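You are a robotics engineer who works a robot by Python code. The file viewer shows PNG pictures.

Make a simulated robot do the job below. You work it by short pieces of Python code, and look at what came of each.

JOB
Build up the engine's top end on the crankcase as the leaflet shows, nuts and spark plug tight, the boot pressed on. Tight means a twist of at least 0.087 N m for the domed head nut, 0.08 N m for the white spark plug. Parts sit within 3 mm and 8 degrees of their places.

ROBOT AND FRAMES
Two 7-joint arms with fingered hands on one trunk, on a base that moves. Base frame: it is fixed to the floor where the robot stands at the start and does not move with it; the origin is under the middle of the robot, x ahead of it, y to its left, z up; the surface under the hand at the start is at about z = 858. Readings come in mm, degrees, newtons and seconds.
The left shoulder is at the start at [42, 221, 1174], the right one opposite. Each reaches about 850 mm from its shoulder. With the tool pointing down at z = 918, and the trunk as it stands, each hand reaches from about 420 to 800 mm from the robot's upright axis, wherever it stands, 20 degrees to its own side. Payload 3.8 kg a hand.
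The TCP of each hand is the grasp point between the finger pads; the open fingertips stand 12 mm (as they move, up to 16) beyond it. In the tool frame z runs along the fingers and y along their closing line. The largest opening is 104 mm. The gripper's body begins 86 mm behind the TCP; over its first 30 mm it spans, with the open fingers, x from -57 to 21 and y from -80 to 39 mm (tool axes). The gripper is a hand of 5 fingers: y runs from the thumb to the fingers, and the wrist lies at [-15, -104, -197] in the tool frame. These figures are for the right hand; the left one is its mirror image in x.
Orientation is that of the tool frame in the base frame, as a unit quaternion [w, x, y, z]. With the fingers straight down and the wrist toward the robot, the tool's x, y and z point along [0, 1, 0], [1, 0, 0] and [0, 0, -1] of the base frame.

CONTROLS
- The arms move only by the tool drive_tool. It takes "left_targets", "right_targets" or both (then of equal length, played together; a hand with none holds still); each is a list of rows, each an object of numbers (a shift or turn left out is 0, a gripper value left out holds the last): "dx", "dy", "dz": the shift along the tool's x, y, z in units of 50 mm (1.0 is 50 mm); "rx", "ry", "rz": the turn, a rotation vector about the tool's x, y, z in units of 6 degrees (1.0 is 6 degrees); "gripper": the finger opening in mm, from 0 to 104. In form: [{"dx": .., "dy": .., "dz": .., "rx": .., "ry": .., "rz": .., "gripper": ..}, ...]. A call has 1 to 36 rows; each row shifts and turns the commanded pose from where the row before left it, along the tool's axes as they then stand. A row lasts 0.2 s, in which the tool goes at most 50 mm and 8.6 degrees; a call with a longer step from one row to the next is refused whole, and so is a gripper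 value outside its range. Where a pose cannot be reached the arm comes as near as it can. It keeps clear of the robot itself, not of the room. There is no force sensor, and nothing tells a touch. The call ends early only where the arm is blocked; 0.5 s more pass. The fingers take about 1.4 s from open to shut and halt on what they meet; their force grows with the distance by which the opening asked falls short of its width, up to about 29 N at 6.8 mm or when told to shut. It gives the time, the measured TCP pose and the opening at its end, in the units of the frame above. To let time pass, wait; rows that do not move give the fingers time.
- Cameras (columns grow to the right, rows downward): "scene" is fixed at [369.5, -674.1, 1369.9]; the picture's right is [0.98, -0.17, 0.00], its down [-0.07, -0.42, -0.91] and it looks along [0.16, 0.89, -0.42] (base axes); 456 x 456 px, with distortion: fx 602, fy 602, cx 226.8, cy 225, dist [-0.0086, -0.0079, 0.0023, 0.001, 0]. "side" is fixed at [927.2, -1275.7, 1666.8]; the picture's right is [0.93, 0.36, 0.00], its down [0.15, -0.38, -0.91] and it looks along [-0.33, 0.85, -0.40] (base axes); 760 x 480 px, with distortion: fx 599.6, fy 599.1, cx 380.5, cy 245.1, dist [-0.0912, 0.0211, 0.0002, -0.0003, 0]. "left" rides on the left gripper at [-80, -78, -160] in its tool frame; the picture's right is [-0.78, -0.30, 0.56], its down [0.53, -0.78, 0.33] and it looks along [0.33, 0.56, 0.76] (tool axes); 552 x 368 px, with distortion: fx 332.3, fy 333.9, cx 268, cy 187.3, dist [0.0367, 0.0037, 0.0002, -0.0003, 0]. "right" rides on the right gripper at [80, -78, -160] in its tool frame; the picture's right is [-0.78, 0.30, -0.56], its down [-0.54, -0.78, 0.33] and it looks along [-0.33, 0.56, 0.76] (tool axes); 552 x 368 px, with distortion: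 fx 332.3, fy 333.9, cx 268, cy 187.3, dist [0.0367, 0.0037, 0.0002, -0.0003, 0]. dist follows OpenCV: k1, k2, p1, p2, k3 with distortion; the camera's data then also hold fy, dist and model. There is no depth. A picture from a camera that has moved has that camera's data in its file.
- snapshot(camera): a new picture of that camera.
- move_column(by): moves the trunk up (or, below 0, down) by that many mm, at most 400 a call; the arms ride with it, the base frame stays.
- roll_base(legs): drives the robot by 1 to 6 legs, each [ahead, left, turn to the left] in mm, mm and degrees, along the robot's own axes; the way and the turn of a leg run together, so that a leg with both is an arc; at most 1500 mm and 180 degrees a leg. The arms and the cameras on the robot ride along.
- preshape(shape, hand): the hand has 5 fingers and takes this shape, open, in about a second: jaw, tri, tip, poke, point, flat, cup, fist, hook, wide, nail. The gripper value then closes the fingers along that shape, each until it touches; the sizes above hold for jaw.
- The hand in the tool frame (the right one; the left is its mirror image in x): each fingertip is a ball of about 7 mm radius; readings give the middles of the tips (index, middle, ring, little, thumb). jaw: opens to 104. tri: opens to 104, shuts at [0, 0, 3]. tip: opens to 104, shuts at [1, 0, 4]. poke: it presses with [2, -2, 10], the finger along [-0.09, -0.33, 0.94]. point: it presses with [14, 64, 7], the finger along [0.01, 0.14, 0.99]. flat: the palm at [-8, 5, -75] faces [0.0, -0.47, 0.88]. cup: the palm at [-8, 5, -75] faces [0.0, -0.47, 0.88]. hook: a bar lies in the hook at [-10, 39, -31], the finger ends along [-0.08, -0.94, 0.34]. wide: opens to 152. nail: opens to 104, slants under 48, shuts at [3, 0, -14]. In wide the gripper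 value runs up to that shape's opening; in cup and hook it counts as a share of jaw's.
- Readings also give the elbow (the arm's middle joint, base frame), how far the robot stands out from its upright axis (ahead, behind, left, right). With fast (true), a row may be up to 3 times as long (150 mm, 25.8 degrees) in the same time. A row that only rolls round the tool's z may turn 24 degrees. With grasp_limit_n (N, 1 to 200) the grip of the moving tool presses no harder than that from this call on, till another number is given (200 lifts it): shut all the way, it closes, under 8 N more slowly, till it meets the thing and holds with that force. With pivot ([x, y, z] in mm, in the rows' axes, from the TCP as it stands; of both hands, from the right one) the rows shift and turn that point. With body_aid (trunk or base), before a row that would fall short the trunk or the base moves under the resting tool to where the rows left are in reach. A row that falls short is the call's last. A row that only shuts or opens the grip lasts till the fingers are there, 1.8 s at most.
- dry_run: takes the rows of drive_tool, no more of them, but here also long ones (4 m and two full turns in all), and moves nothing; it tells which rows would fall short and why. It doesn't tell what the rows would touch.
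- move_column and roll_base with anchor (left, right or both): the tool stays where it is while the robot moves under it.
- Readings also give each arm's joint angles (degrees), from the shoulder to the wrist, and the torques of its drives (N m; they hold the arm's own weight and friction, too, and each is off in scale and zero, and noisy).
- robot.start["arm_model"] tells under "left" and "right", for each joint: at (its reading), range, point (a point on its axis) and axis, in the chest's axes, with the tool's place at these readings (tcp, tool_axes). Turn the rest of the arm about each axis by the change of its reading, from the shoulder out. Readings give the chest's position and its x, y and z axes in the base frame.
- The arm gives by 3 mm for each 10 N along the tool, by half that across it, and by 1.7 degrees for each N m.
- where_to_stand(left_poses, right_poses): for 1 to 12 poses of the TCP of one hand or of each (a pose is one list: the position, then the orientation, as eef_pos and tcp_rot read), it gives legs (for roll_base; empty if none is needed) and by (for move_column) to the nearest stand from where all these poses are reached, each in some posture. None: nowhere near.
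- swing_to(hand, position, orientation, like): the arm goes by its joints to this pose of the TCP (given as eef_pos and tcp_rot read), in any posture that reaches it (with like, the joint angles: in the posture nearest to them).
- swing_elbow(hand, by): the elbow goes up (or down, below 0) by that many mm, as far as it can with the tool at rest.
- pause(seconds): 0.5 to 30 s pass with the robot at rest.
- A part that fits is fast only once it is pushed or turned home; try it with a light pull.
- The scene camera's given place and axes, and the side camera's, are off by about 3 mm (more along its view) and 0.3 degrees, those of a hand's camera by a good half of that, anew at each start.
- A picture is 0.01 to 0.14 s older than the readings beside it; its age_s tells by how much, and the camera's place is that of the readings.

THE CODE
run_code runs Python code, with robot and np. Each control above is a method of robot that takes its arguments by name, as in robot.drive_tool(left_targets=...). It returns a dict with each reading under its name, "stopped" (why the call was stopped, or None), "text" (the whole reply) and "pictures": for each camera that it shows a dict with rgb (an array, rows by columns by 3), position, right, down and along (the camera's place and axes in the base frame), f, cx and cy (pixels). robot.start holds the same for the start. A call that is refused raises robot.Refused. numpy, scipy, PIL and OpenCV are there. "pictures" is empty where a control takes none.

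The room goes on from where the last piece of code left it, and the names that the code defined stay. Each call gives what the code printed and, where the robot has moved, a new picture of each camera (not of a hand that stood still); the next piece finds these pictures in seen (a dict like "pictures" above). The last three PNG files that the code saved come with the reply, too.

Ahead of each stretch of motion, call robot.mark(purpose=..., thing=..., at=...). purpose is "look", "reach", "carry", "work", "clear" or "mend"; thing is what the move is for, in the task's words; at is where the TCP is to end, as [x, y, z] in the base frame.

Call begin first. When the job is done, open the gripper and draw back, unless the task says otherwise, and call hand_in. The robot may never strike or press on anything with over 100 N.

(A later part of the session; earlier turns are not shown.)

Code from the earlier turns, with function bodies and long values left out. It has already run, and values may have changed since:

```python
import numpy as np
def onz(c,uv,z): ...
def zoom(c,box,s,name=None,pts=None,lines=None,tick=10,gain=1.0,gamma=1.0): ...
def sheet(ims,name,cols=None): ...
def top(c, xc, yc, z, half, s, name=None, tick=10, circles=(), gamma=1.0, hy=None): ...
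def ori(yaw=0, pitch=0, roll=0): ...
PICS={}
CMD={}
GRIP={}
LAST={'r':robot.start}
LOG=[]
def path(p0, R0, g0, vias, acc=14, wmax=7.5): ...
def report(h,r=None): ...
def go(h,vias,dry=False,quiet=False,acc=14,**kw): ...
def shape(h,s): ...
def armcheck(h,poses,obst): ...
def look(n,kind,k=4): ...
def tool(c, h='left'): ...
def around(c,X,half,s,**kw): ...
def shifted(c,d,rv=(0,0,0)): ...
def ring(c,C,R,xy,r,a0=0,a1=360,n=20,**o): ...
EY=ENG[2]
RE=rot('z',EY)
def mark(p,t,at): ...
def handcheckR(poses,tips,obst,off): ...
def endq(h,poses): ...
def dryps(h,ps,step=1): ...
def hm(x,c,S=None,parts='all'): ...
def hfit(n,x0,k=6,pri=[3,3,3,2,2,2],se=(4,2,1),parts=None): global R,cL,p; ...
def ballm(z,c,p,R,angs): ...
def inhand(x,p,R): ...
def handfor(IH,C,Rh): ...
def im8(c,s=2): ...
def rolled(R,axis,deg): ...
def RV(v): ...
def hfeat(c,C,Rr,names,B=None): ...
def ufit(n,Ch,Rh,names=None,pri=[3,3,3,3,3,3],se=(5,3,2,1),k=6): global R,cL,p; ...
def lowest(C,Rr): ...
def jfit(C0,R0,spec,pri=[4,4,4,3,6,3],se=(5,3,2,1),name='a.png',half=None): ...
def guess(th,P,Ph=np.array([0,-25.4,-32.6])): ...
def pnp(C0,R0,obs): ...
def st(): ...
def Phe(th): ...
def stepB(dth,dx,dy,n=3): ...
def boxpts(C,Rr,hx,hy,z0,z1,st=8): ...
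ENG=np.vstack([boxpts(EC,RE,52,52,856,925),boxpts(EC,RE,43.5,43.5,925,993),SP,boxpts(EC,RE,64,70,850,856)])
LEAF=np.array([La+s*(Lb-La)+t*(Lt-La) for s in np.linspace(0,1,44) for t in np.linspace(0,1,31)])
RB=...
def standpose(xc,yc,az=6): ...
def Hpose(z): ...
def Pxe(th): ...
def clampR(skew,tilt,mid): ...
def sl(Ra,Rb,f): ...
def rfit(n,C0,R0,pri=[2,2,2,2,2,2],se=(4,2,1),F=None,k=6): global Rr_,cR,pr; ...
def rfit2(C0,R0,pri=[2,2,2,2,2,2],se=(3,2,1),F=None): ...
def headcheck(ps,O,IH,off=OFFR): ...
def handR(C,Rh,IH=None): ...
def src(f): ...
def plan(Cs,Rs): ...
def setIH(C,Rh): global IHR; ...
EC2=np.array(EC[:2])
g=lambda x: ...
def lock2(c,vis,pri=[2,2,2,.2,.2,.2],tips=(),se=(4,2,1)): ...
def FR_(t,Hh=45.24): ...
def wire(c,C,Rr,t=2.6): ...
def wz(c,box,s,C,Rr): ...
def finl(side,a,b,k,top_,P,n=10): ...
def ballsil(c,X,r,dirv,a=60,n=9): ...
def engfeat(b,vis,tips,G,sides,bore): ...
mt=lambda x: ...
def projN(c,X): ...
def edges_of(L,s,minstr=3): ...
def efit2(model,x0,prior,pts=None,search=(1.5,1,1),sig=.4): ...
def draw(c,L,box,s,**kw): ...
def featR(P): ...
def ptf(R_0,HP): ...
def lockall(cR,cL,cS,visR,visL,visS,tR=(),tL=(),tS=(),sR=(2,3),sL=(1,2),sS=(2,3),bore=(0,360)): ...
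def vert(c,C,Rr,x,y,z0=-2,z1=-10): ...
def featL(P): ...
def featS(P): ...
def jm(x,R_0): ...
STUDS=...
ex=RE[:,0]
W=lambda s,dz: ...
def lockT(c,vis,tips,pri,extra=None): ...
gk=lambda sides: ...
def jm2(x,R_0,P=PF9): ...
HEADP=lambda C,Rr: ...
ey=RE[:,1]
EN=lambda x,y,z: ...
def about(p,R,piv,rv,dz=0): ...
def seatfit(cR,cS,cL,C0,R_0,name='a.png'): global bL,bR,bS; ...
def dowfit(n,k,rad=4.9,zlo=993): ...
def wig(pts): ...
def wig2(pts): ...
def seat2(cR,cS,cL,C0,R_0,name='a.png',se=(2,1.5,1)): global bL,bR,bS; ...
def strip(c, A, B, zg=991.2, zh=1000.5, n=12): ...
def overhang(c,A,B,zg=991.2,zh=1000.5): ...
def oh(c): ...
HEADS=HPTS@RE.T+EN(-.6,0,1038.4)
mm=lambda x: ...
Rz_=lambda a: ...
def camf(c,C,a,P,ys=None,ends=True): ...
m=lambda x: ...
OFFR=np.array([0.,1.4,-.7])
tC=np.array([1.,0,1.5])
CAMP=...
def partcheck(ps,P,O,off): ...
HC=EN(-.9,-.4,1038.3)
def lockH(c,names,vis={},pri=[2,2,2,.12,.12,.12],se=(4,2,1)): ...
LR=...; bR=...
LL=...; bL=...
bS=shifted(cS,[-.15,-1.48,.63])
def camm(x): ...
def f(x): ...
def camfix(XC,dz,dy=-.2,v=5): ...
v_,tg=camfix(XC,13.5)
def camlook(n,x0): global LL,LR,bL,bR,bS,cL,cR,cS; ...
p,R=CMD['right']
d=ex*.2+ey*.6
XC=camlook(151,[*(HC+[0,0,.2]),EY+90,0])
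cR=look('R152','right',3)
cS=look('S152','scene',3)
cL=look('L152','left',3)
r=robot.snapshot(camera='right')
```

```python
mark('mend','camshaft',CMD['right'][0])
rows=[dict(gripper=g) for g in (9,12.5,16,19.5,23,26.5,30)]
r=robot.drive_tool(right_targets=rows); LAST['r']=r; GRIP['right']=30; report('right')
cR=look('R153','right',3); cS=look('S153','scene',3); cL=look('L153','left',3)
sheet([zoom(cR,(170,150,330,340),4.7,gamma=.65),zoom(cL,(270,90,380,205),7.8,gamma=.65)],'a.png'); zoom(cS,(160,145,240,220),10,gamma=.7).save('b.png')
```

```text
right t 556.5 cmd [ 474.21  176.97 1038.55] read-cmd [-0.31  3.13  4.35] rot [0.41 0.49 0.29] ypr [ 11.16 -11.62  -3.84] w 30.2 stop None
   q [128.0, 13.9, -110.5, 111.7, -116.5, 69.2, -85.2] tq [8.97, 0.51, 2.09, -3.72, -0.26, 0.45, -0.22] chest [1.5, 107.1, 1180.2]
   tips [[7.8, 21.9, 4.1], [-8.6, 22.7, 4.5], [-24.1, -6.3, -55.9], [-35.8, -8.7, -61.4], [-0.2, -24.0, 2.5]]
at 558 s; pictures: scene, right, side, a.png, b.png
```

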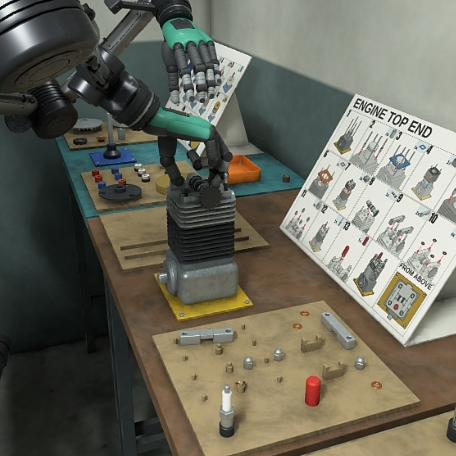

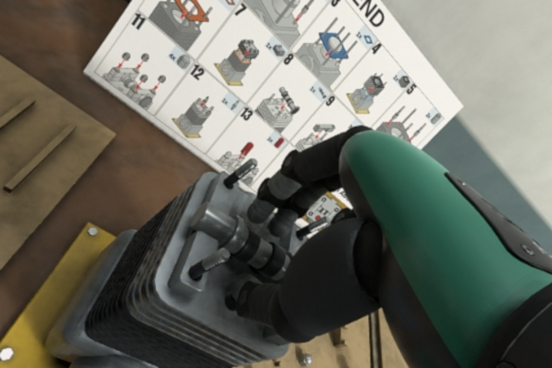

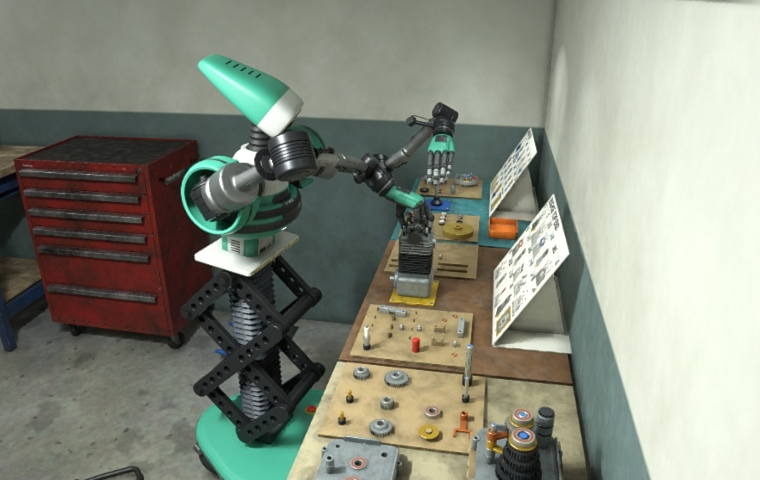

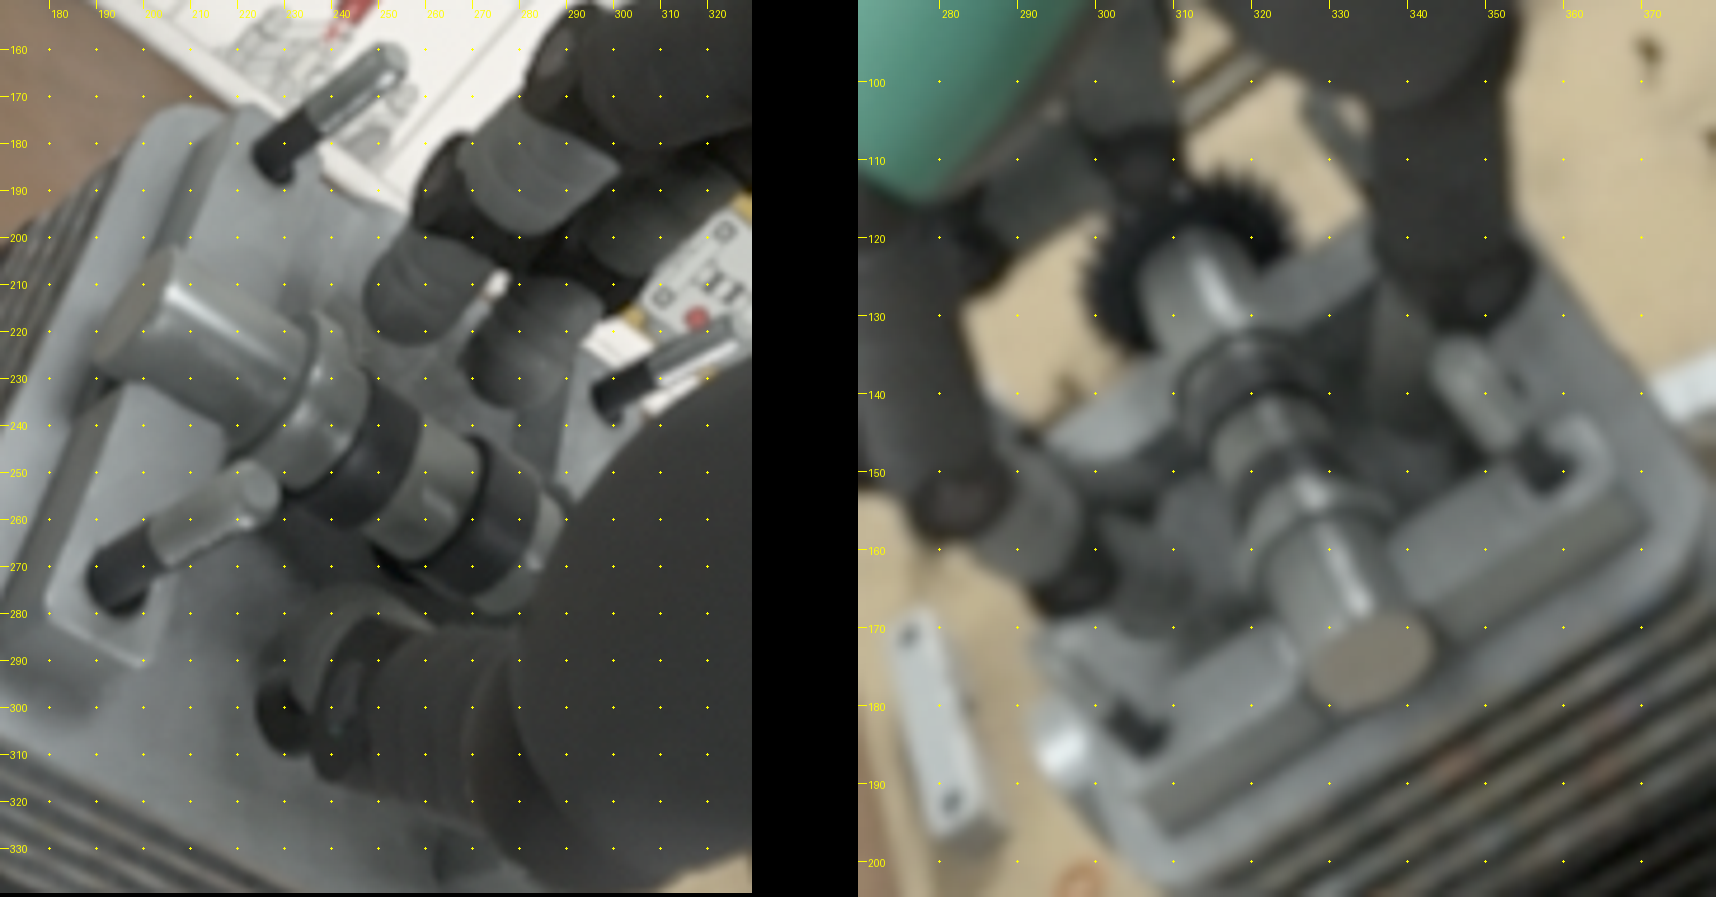

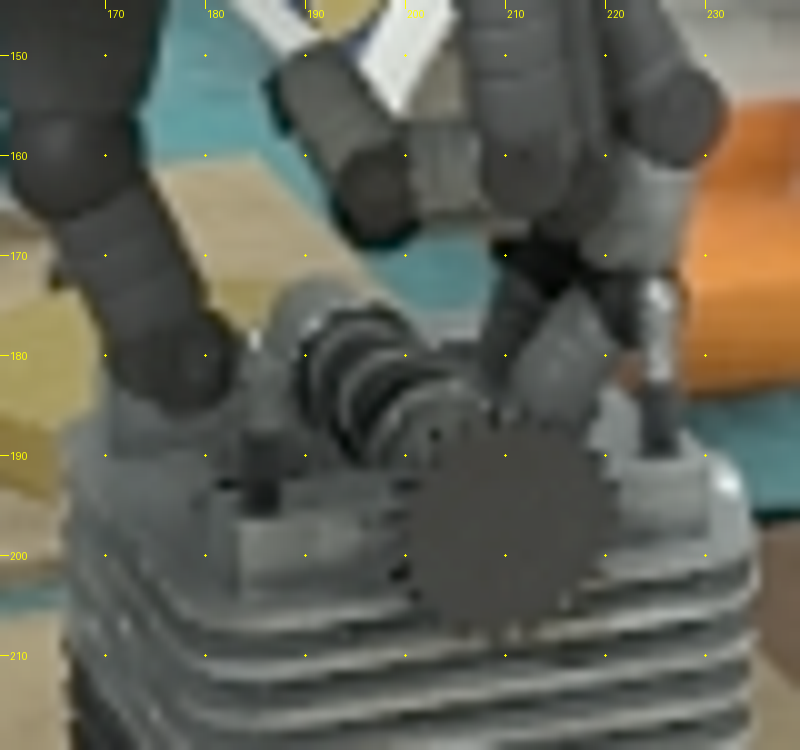

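```python
p0,R0=CMD['right']
CAP1=np.array([461.6,30.05,873.7]); Y1=np.degrees(np.arctan2(28.4-31.7,492.7-430.5)); Rk=ori(Y1,0)
pK1=np.array([*CAP1[:2],867.5+3.2])-OFFR
v6=[dict(p=p0+[0,0,14],R=R0,g=30,v=8),dict(p=p0+[0,-4,58],R=ori(EY,9),g=34,v=18),dict(p=[470,60,1075],R=ori(4,4),g=70,v=26),dict(p=pK1+[0,-6,110],R=Rk,g=100,v=26),dict(p=pK1+[0,0,55],R=Rk,g=104,v=16)]
ps=path(p0,R0,30,v6,acc=8); print(len(ps))
def tipsTri(g): return np.array([[8.7,g/2+7,4],[-8.7,g/2+7,4],[-25,-7,-55],[-36,-9,-62],[0,-g/2-8,2.5]])
def tipsTip(g): return np.array([[0,g/2+7,3.7],[-9,-3.5,-47],[-25,-7,-55],[-36,-9,-62],[0,-g/2-8,2.5]])
CAMS=(CAMP-tC)[:,[1,0,2]]@RE.T+HC
ENG3=np.r_[ENG,HEADS-[0,0,0],STUDS,CAMS]
print([float(handcheckR([p_],tipsTri(p_[2]),np.r_[ENG,STUDS,CAMS,RB],OFFR)[0]) for p_ in ps]); armcheck('right',ps+[(pK1,Rk,90)],np.r_[ENG3,LEAF])
t_=dryps('right',ps); print(t_[:100])
```

```text
18
[3.8, 6.4, 10.5, 17.4, 19.1, 16.6, 21.8, 31.4, 44.5, 61.7, 70.4, 73.4, 74.5, 75.8, 75.4, 63.0, 50.3, 44.6]
{'fore': 98, 'wrist': 76, 'cam': 23, 'upper': 365} q [ 113.   34. -126.  121. -133.   64.  -74.] e 0.0
every row is in reach
right fingertips at the last pose, as now bent (base frame): [[485.0, 38.0, 92
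at 560 s; pictures: scene, side
```

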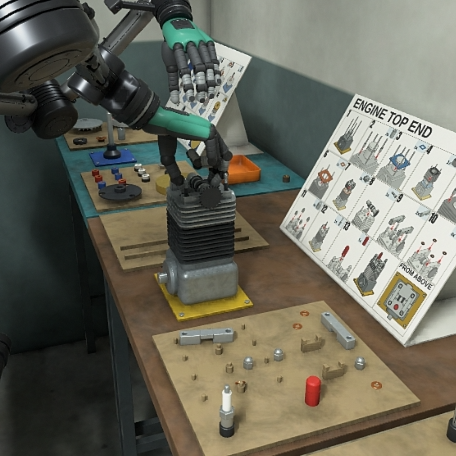

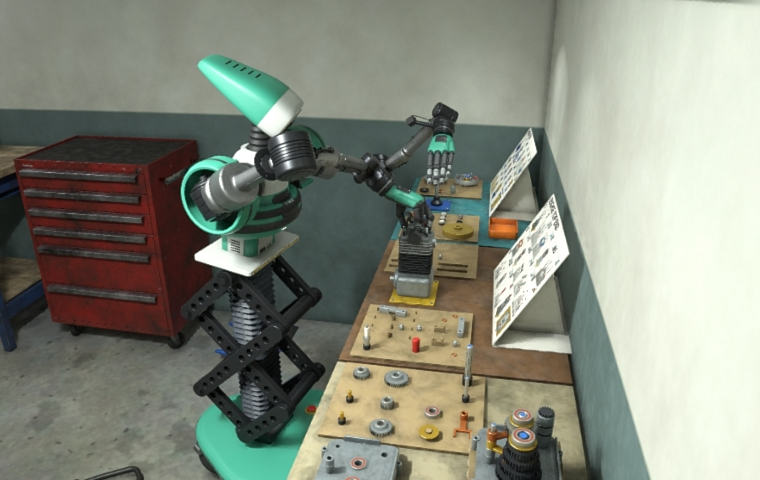

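```python
XC=camlook(154,[*(HC+[0,0,.5]),EY+90,0])
```

```text
fit [-1.92  0.06  1.33  0.   -0.01 -0.01] sd [0.7  0.43 1.06 0.12 0.12 0.11]
 line res [-0.09, -0.09, -0.16, None, -0.02, 0.12, None, None]
fit [ 1.35  0.87  0.91  0.02 -0.02  0.02] sd [0.78 1.2  1.28 0.11 0.12 0.12]
 line res [0.04, 0.21, -0.14, -0.22, 0.07, 0.0, -0.15, None]
fit [ 474.2   179.24 1037.82  101.4     0.2     7.92   11.09   18.61   50.26] sd [0.28 0.19 0.32 0.36 0.48 0.05 0.09 0.25 0.3 ]
 line res [0.02, 0.42, 0.01, 0.51, 0.16, -0.11, -0.59, -0.42, 0.93, 0.16, -0.32, 0.03]
offset in engine [ 0.62 -0.66 -0.48] az 0.629727989298658 el 0.19955521529227846
at 564 s; pictures: a.png, b.png
```

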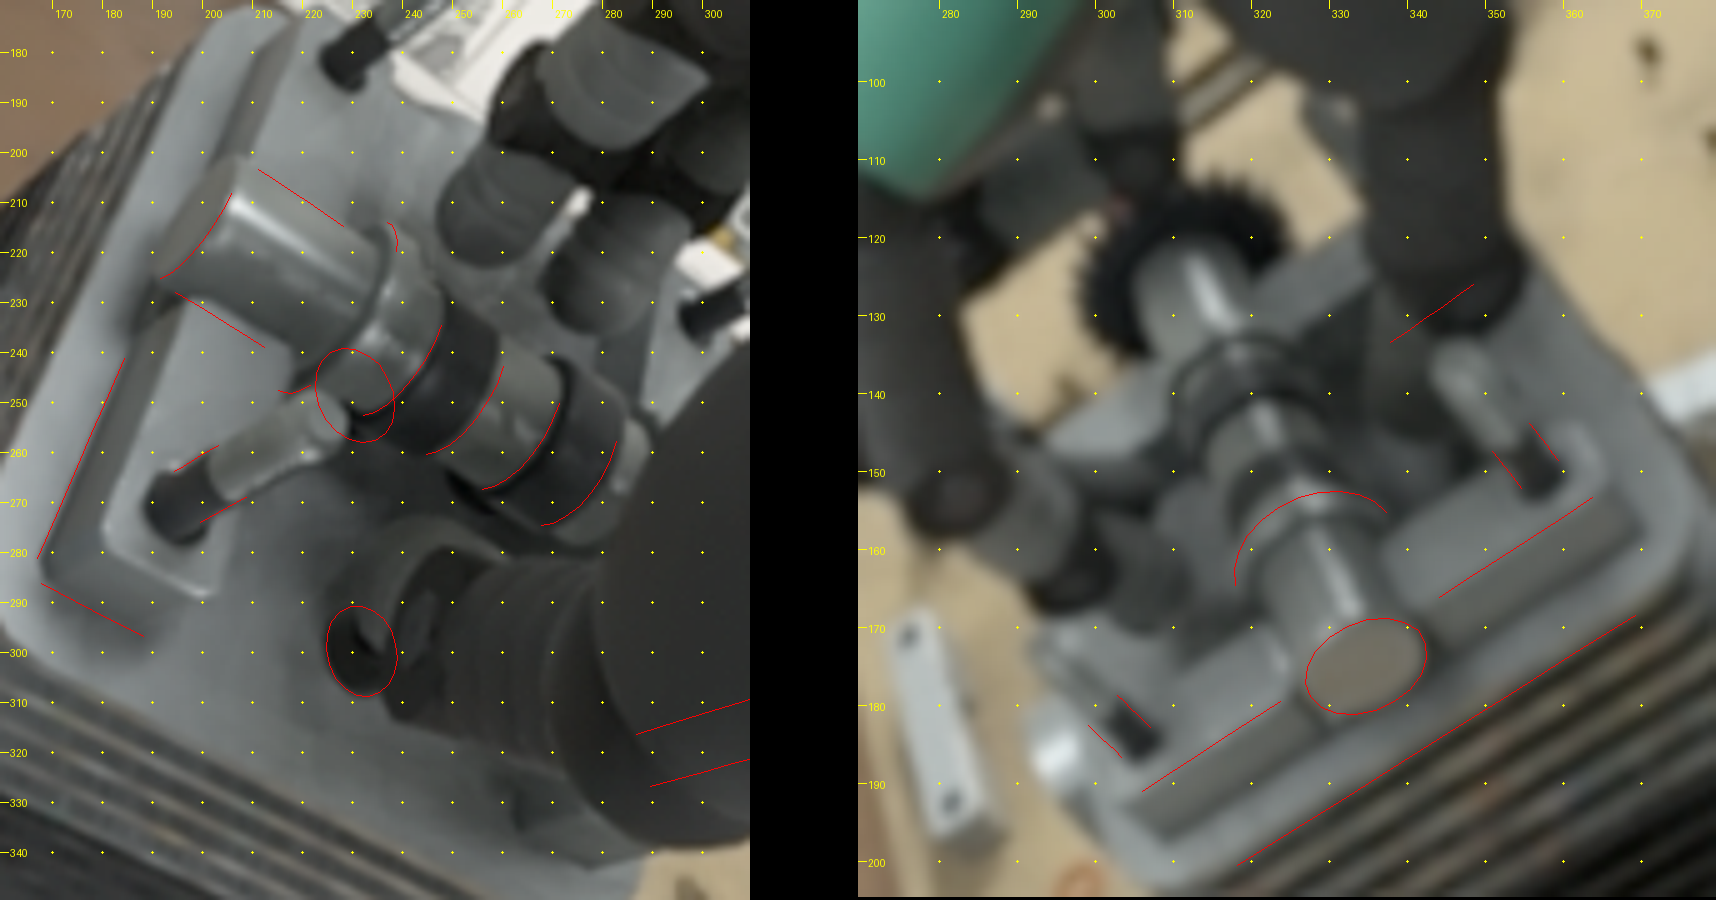

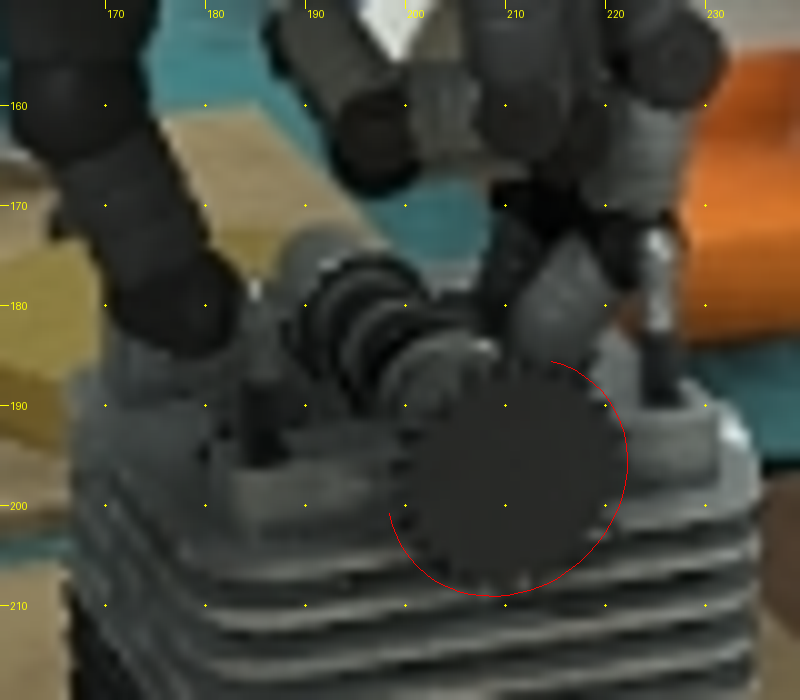

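```python
mark('reach','camshaft cap',pK1)
r=go('right',v6,acc=8)
shape('right','tip')
cR=look('R155','right',6); cS=look('S155','scene',6); cL=look('L155','left',6)
im8(cR,3).save('a.png'); around(cL,[*EC2,1040],60,8,gamma=.8).save('b.png')
```

```text
right t 568.5 cmd [461.6   28.65 926.4 ] read-cmd [ 2.5   2.25 -1.2 ] rot [0.25 0.07 0.44] ypr [-2.59  0.09  0.24] w 98.0 stop None
   q [118.1, 36.7, -121.7, 123.1, -125.1, 66.3, -80.1] tq [11.03, -2.47, 5.29, -1.81, -0.68, 0.25, -0.09] chest [1.7, 107.7, 1181.6]
   tips [[9.2, 56.8, 2.8], [-8.1, 59.0, 4.5], [-24.1, -6.3, -55.9], [-35.8, -8.7, -61.4], [0.3, -58.8, 1.4]]
right t 569.5 cmd [461.6   28.65 926.4 ] read-cmd [ 2.5   2.15 -0.7 ] rot [ 0.16 -0.    0.44] ypr [-2.59  0.    0.16] w 99.0 stop None
   q [118.2, 36.8, -121.7, 123.1, -125.1, 66.3, -80.1] tq [11.55, -1.83, 5.02, -2.08, -0.58, 0.09, -0.12] chest [1.7, 107.6, 1181.6]
   tips [[1.0, 57.7, 1.5], [-9.1, -2.8, -44.3], [-24.1, -6.3, -55.9], [-35.8, -8.7, -61.4], [0.3, -58.8, 1.4]]
at 572 s; pictures: scene, right, side, a.png, b.png
```

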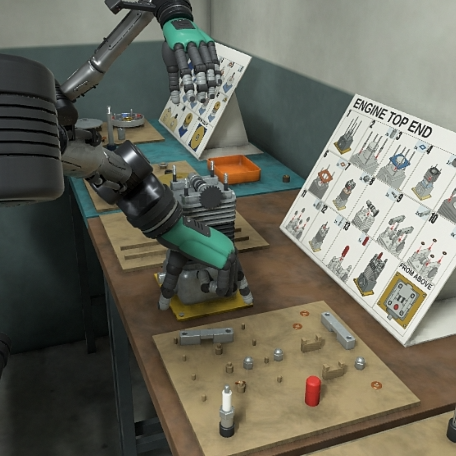

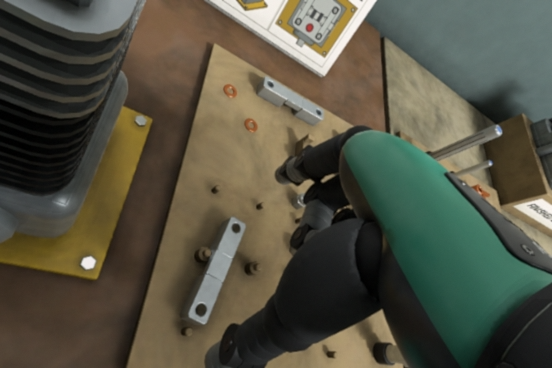

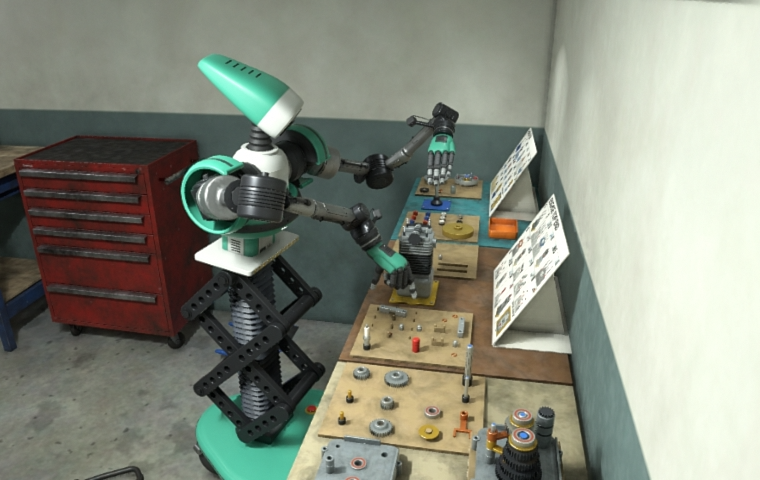

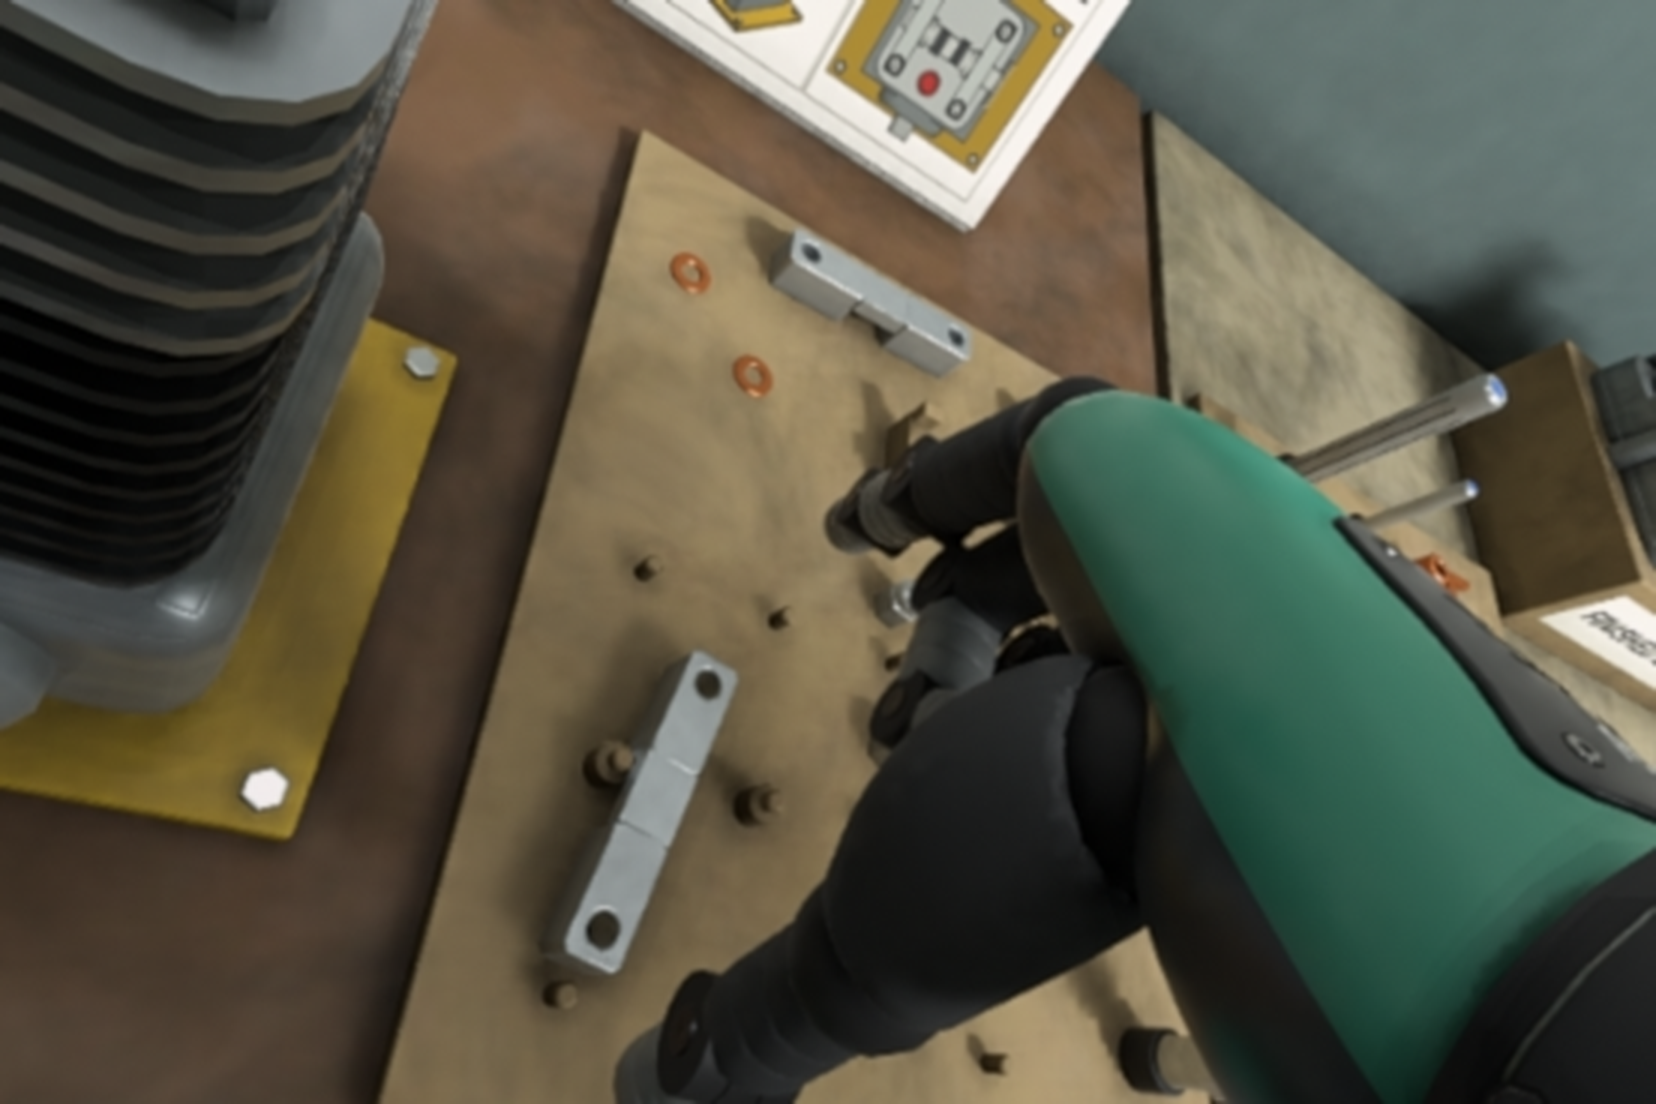

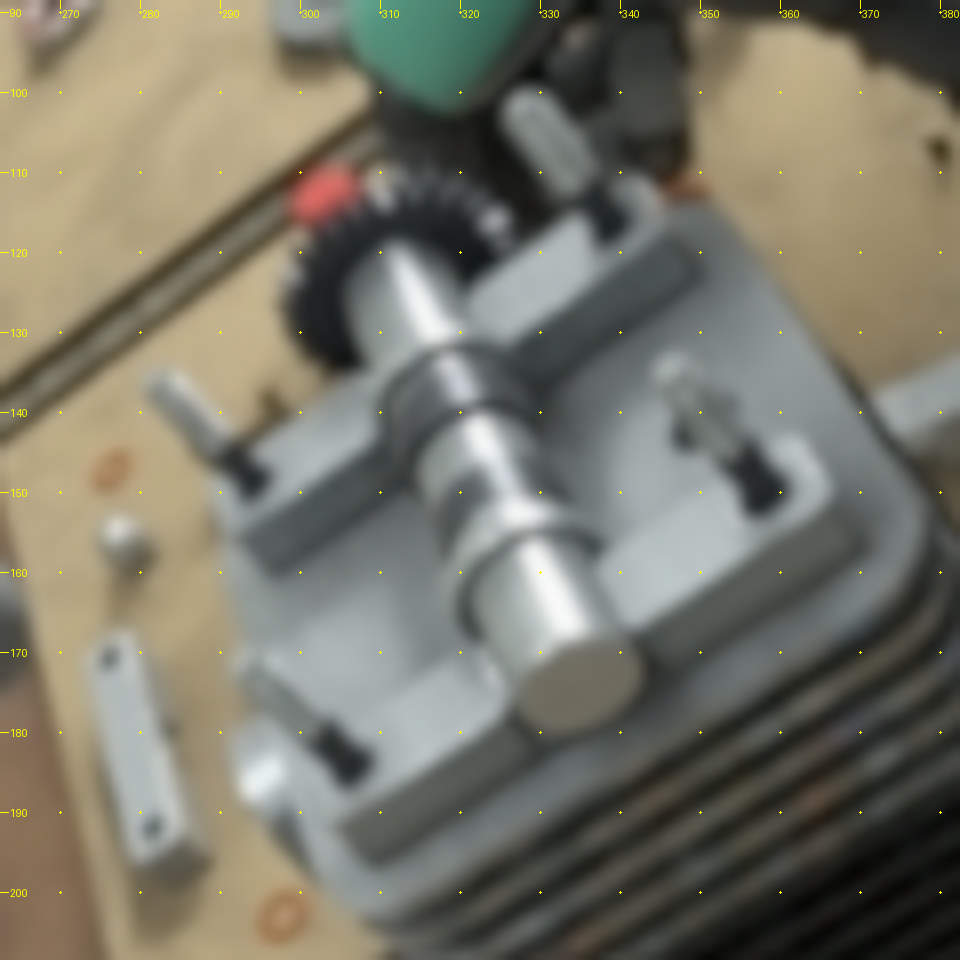

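```python
sheet([zoom(cR,(170,205,280,345),7,gamma=.75),zoom(cS,(168,315,258,365),11,gamma=.8)],'a.png')
sheet([top(cR,465,25,873.7,60,7,gamma=.75),top(cR,465,25,858,60,7,gamma=.75)],'b.png')
pr,Rr_=tool(PICS['R155'][1],'right'); print('true-cmd',pr-CMD['right'][0])
```

```text
true-cmd [ 2.55  1.37 -1.98]
at 572 s; pictures: a.png, b.png
```

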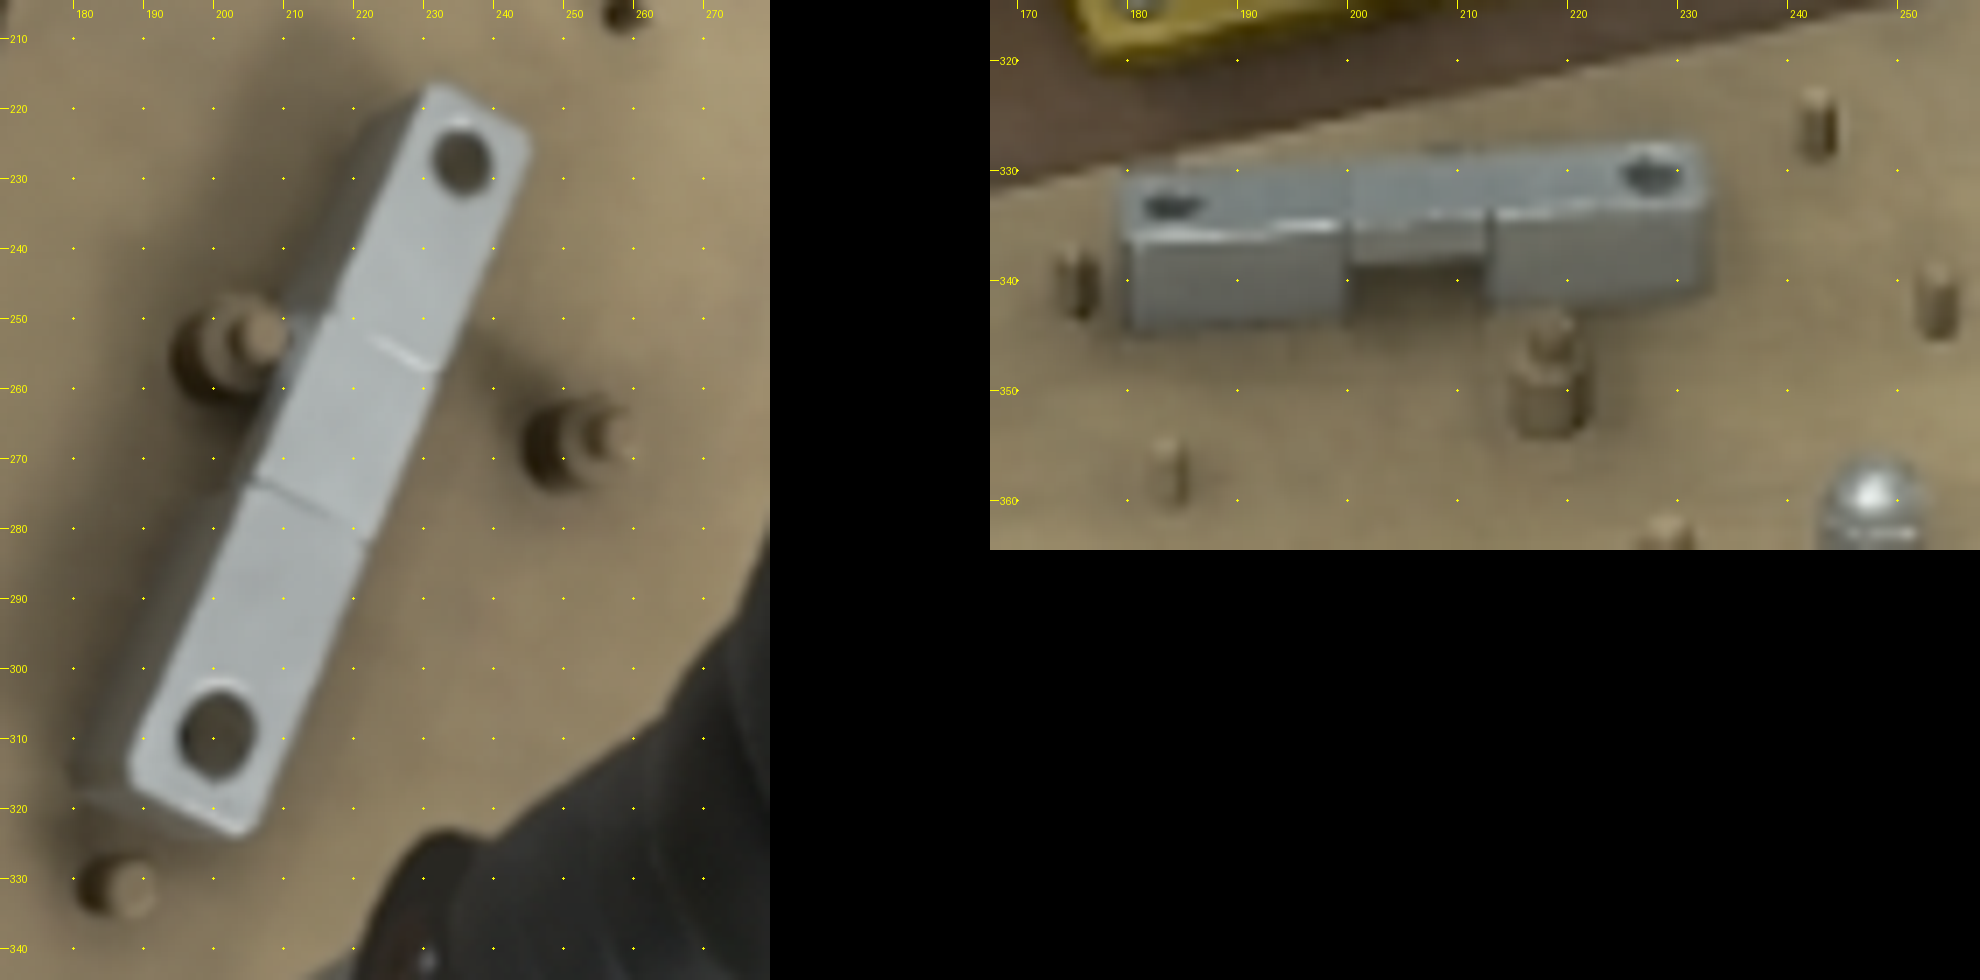

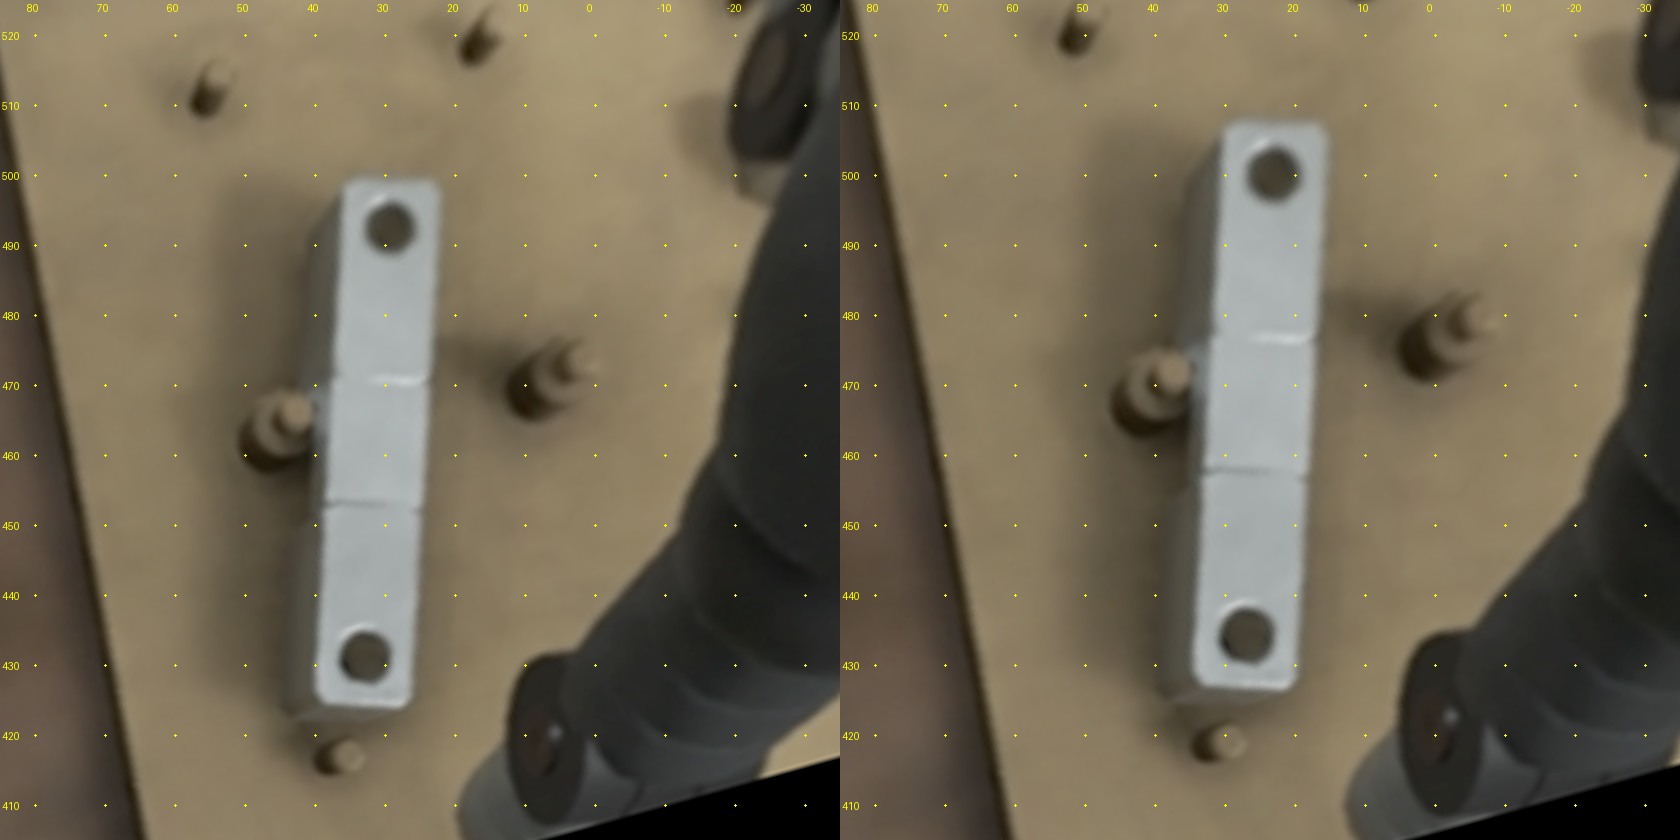

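```python
print(LAST['r']["right joints allow a turn about the tool's z of"])
p0,R0=CMD['right']
for yaw,pitch in ((87,0),(87,15),(-93,0),(-93,15)):
    Rq=ori(yaw,pitch); Rq2=ori(yaw+13.8,pitch)
    ps=path(p0,R0,104,[dict(p=[447,30,900],R=Rq,v=20),dict(p=[447,30,872],R=Rq,v=20),dict(p=[447,30,1000],R=Rq,v=40),dict(p=[452,208,1090],R=Rq2,v=40),dict(p=[452,208,1052],R=Rq2,v=40)],acc=20)
    Q,_,e=endq('right',ps); print(yaw,pitch,len(ps),Q[[len(ps)//2,-1]].round(),e); print(dryps('right',ps)[:260]); armcheck('right',ps,ENG3)
```

```text
Traceback (most recent call last):
  File "code315", line 2, in <module>
    print(LAST['r']["right joints allow a turn about the tool's z of"])
          ~~~~~~~~~^^^^^^^^^^^^^^^^^^^^^^^^^^^^^^^^^^^^^^^^^^^^^^^^^^^
KeyError: "right joints allow a turn about the tool's z of"
at 572 s; pictures: none, as the robot has not moved
```

```python
KT="right joints allow a turn about the tool's z of"
print([(round(l[3]['time_s']),l[3].get(KT)) for l in LOG[-14:] if l[0]=='right'])
p0,R0=CMD['right']
for yaw,pitch in ((87,0),(87,15),(-93,0),(-93,15)):
    Rq=ori(yaw,pitch); Rq2=ori(yaw+13.8,pitch)
    ps=path(p0,R0,104,[dict(p=[447,30,900],R=Rq,v=20),dict(p=[447,30,872],R=Rq,v=20),dict(p=[447,30,1000],R=Rq,v=40),dict(p=[452,208,1090],R=Rq2,v=40),dict(p=[452,208,1052],R=Rq2,v=40)],acc=20)
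    Q,_,e=endq('right',ps); print(yaw,pitch,len(ps),Q[[len(ps)//2,-1]].round(),e); print(dryps('right',ps)[:260]); armcheck('right',ps,ENG3)
```

```text
[(512, [320.0, -20.0]), (517, [150.0, -20.0]), (521, [150.0, -20.0]), (523, [150.0, -20.0]), (525, [160.0, -20.0]), (534, [320.0, -50.0]), (541, [320.0, -50.0]), (547, [110.0, -60.0]), (568, [290.0, -50.0])]
87 0 24 [[ 129.   35. -146.  120. -105.    9. -171.]
 [ 129.   34. -113.  109.  -86.   37. -171.]] 162.56903371227398
right hand would fall short: row 9, 10, 11, 12, 13, 15, 16, 17, 18, 19, 20, 21, 22, 23 (row 9: joint 7 at its end (1 is at the shoulder); short by 1.0 mm and 4.0 degrees; another posture of the arm reaches the last pose; with body_aid the robot looks for a pla
{'fore': 127, 'wrist': 88, 'cam': 52, 'upper': 407} q [ 129.   34. -113.  109.  -86.   37. -171.] e 162.6
87 15 24 [[ 120.   40. -146.  102. -163.  -30. -118.]
 [ 136.   11. -137.   88. -161.  -45.  -93.]] 0.29077618653715775
right hand would fall short: row 9, 10, 11, 12, 13, 15, 16, 17, 18, 19, 20, 21, 22, 23 (row 9: joint 7 at its end (1 is at the shoulder); short by 2.0 mm and 6.0 degrees; another posture of the arm reaches the last pose; with body_aid the robot looks for a pla
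{'fore': 127, 'wrist': 73, 'cam': 54, 'upper': 376} q [ 136.   11. -137.   88. -161.  -45.  -93.] e 0.3
-93 0 24 [[ 102.   13. -112.   91.  -92.  106.  -11.]
 [ 123.  -20. -111.   58.  -71.  112.  -33.]] 0.0026709371450243514
every row is in reach
right fingertips at the last pose, as now bent (base frame): [[465.0, 153.0, 1049.0], [443.0, 212.0, 1098.0], [428.0, 212.0, 1107.0], [416.0, 212.0, 1112.0], [441.0, 268.0, 1050.0]]
{'fore': -26, 'wrist': -24, 'cam': -17, 'upper': 250} q [ 123.  -20. -111.   58.  -71.  112.  -33.] e 0.0
-93 15 24 [[ 102.    1. -119.   80.  -89.  114.  -12.]
 [ 125.  -22. -115.   62.  -75.  114.  -32.]] 27.92854101044235
right hand would fall short: row 21, 22, 23 (row 21: joint 2, 6 at its end (1 is at the shoulder); short by 10.0 mm and 1.0 degrees; no clear posture reaches the last pose from here; it does with the base 71.0 mm ahead and 71.0 to the left; it does with the to
{'fore': -37, 'wrist': -41, 'cam': -27, 'upper': 230} q [ 125.  -22. -115.   62.  -75.  114.  -32.] e 27.9
at 578 s; pictures: scene, side
```

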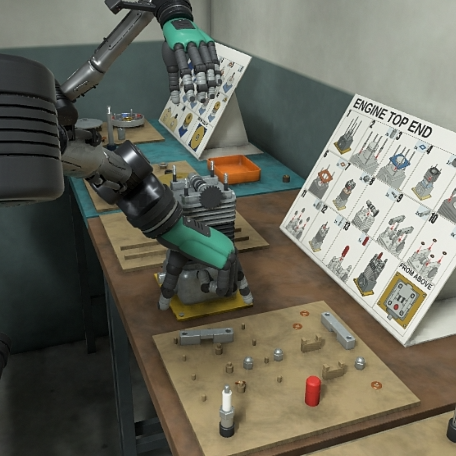

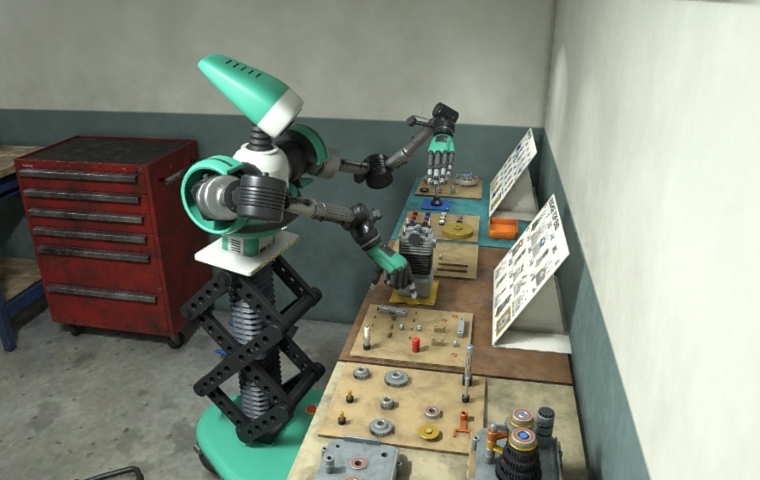

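```python
def capf(c,C,Rr,P=(3.6,7.,37.75),sides='RL',holes=(1,-1),ends=()):
    rh,hw,hl=P; L=[ring(c,C,Rr,(s*31.06,0),rh)[:2] for s in holes]
    ln=lambda a,b,z=0,n=8:(c,C+np.linspace([*a,z],[*b,z],n)@Rr.T)
    if 'R' in sides: L+=[ln((-34,-hw),(-12,-hw)),ln((12,-hw),(34,-hw))]
    if 'L' in sides: L+=[ln((-34,hw),(-12,hw)),ln((12,hw),(34,hw))]
    for e in ends: L+=[ln((e*hl,-4.5),(e*hl,4.5),0,5)]
    return L
mm=lambda x:capf(cR,x[:3],RV([0,0,x[3]]),x[4:7],ends=(1,-1))
x=efit2(mm,[461.9,31.1,873.7,-3.3,3.6,7,37.75],[3,3,5,2,.3,.5,.7],search=(2,1.5,1)); XK=x; CP=x[4:7]
draw(cR,mm(x),(170,205,280,345),7,gamma=.75).save('a.png')
for uv in ((188.5,331.5),): print('peg top',onz(cR,uv,x[2]-7.7))
print('cap - tool',x[:3]-pr)
```

```text
fit [462.46  30.19 871.46  -3.33   3.74   6.92  37.95] sd [0.36 0.41 1.05 0.17 0.11 0.09 0.21]
 line res [0.09, -0.12, 0.07, -0.02, 0.02, 0.02, 0.02, 0.03]
peg top [418.31  31.54 863.76]
cap - tool [ -1.69   0.17 -52.96]
at 578 s; pictures: a.png
```

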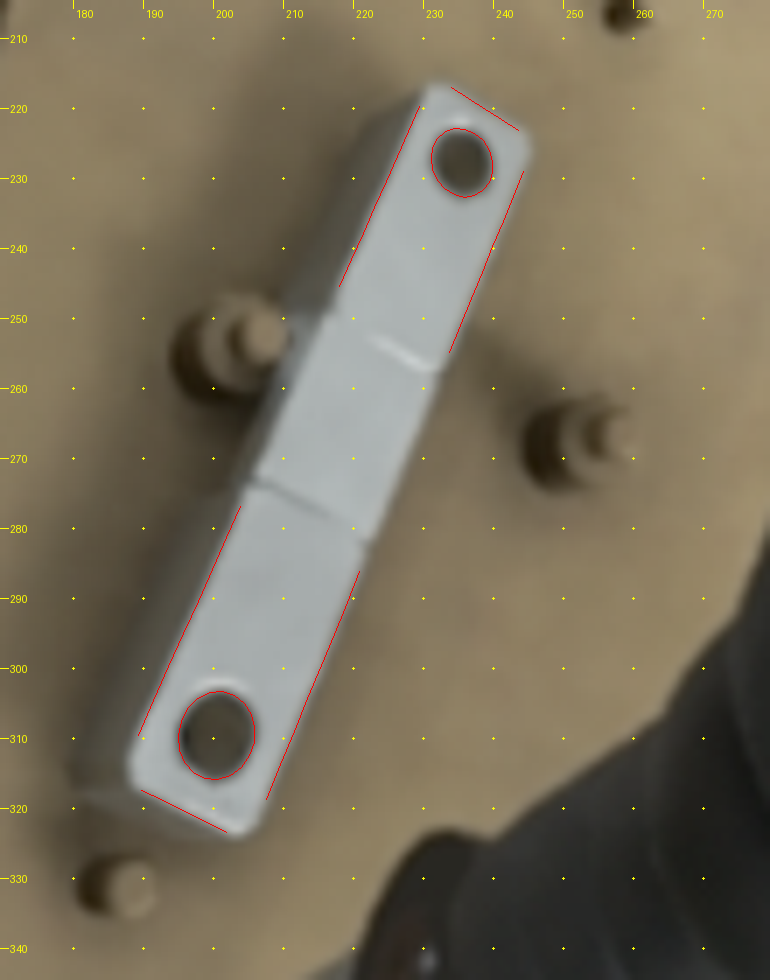

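```python
Rk=ori(-3.7,0); ak=Rk[:,1]; K0=np.r_[CMD['right'][0][:2]+(XK[:3]-pr)[:2],0]; KS=lambda s,z:K0+ak*s+[0,0,z]
mark('reach','camshaft cap',KS(12.3,870.6))
r=go('right',[dict(p=KS(4.2,890),R=Rk,g=91,v=12),dict(p=KS(4.7,877.2),R=Rk,g=90,v=5,b=0),dict(p=KS(16.5,877.2),R=Rk,g=83,v=2.2)],acc=6,grasp_limit_n=8)
cR=look('R156','right',4); cS=look('S156','scene',4)
sheet([zoom(cR,(170,130,330,368),3.8,gamma=.75),zoom(cS,(160,290,270,370),9,gamma=.8)],'a.png')
```

```text
right t 582.0 cmd [476.38  27.76 877.2 ] read-cmd [ 0.72  1.74 -1.6 ] rot [ 0.08 -0.08  0.14] ypr [-3.56 -0.08  0.08] w 88.5 stop None
   q [113.7, 33.4, -125.3, 118.3, -130.9, 63.3, -76.1] tq [10.63, -2.23, 4.25, -1.53, -0.35, -0.02, -0.08] chest [3.2, 106.3, 1177.2]
   tips [[-0.1, 43.7, 5.8], [-9.6, -3.7, -57.9], [-24.9, -4.5, -65.5], [-36.8, -5.7, -69.9], [0.2, -45.1, 5.3]]
at 583 s; pictures: scene, right, side, a.png
```

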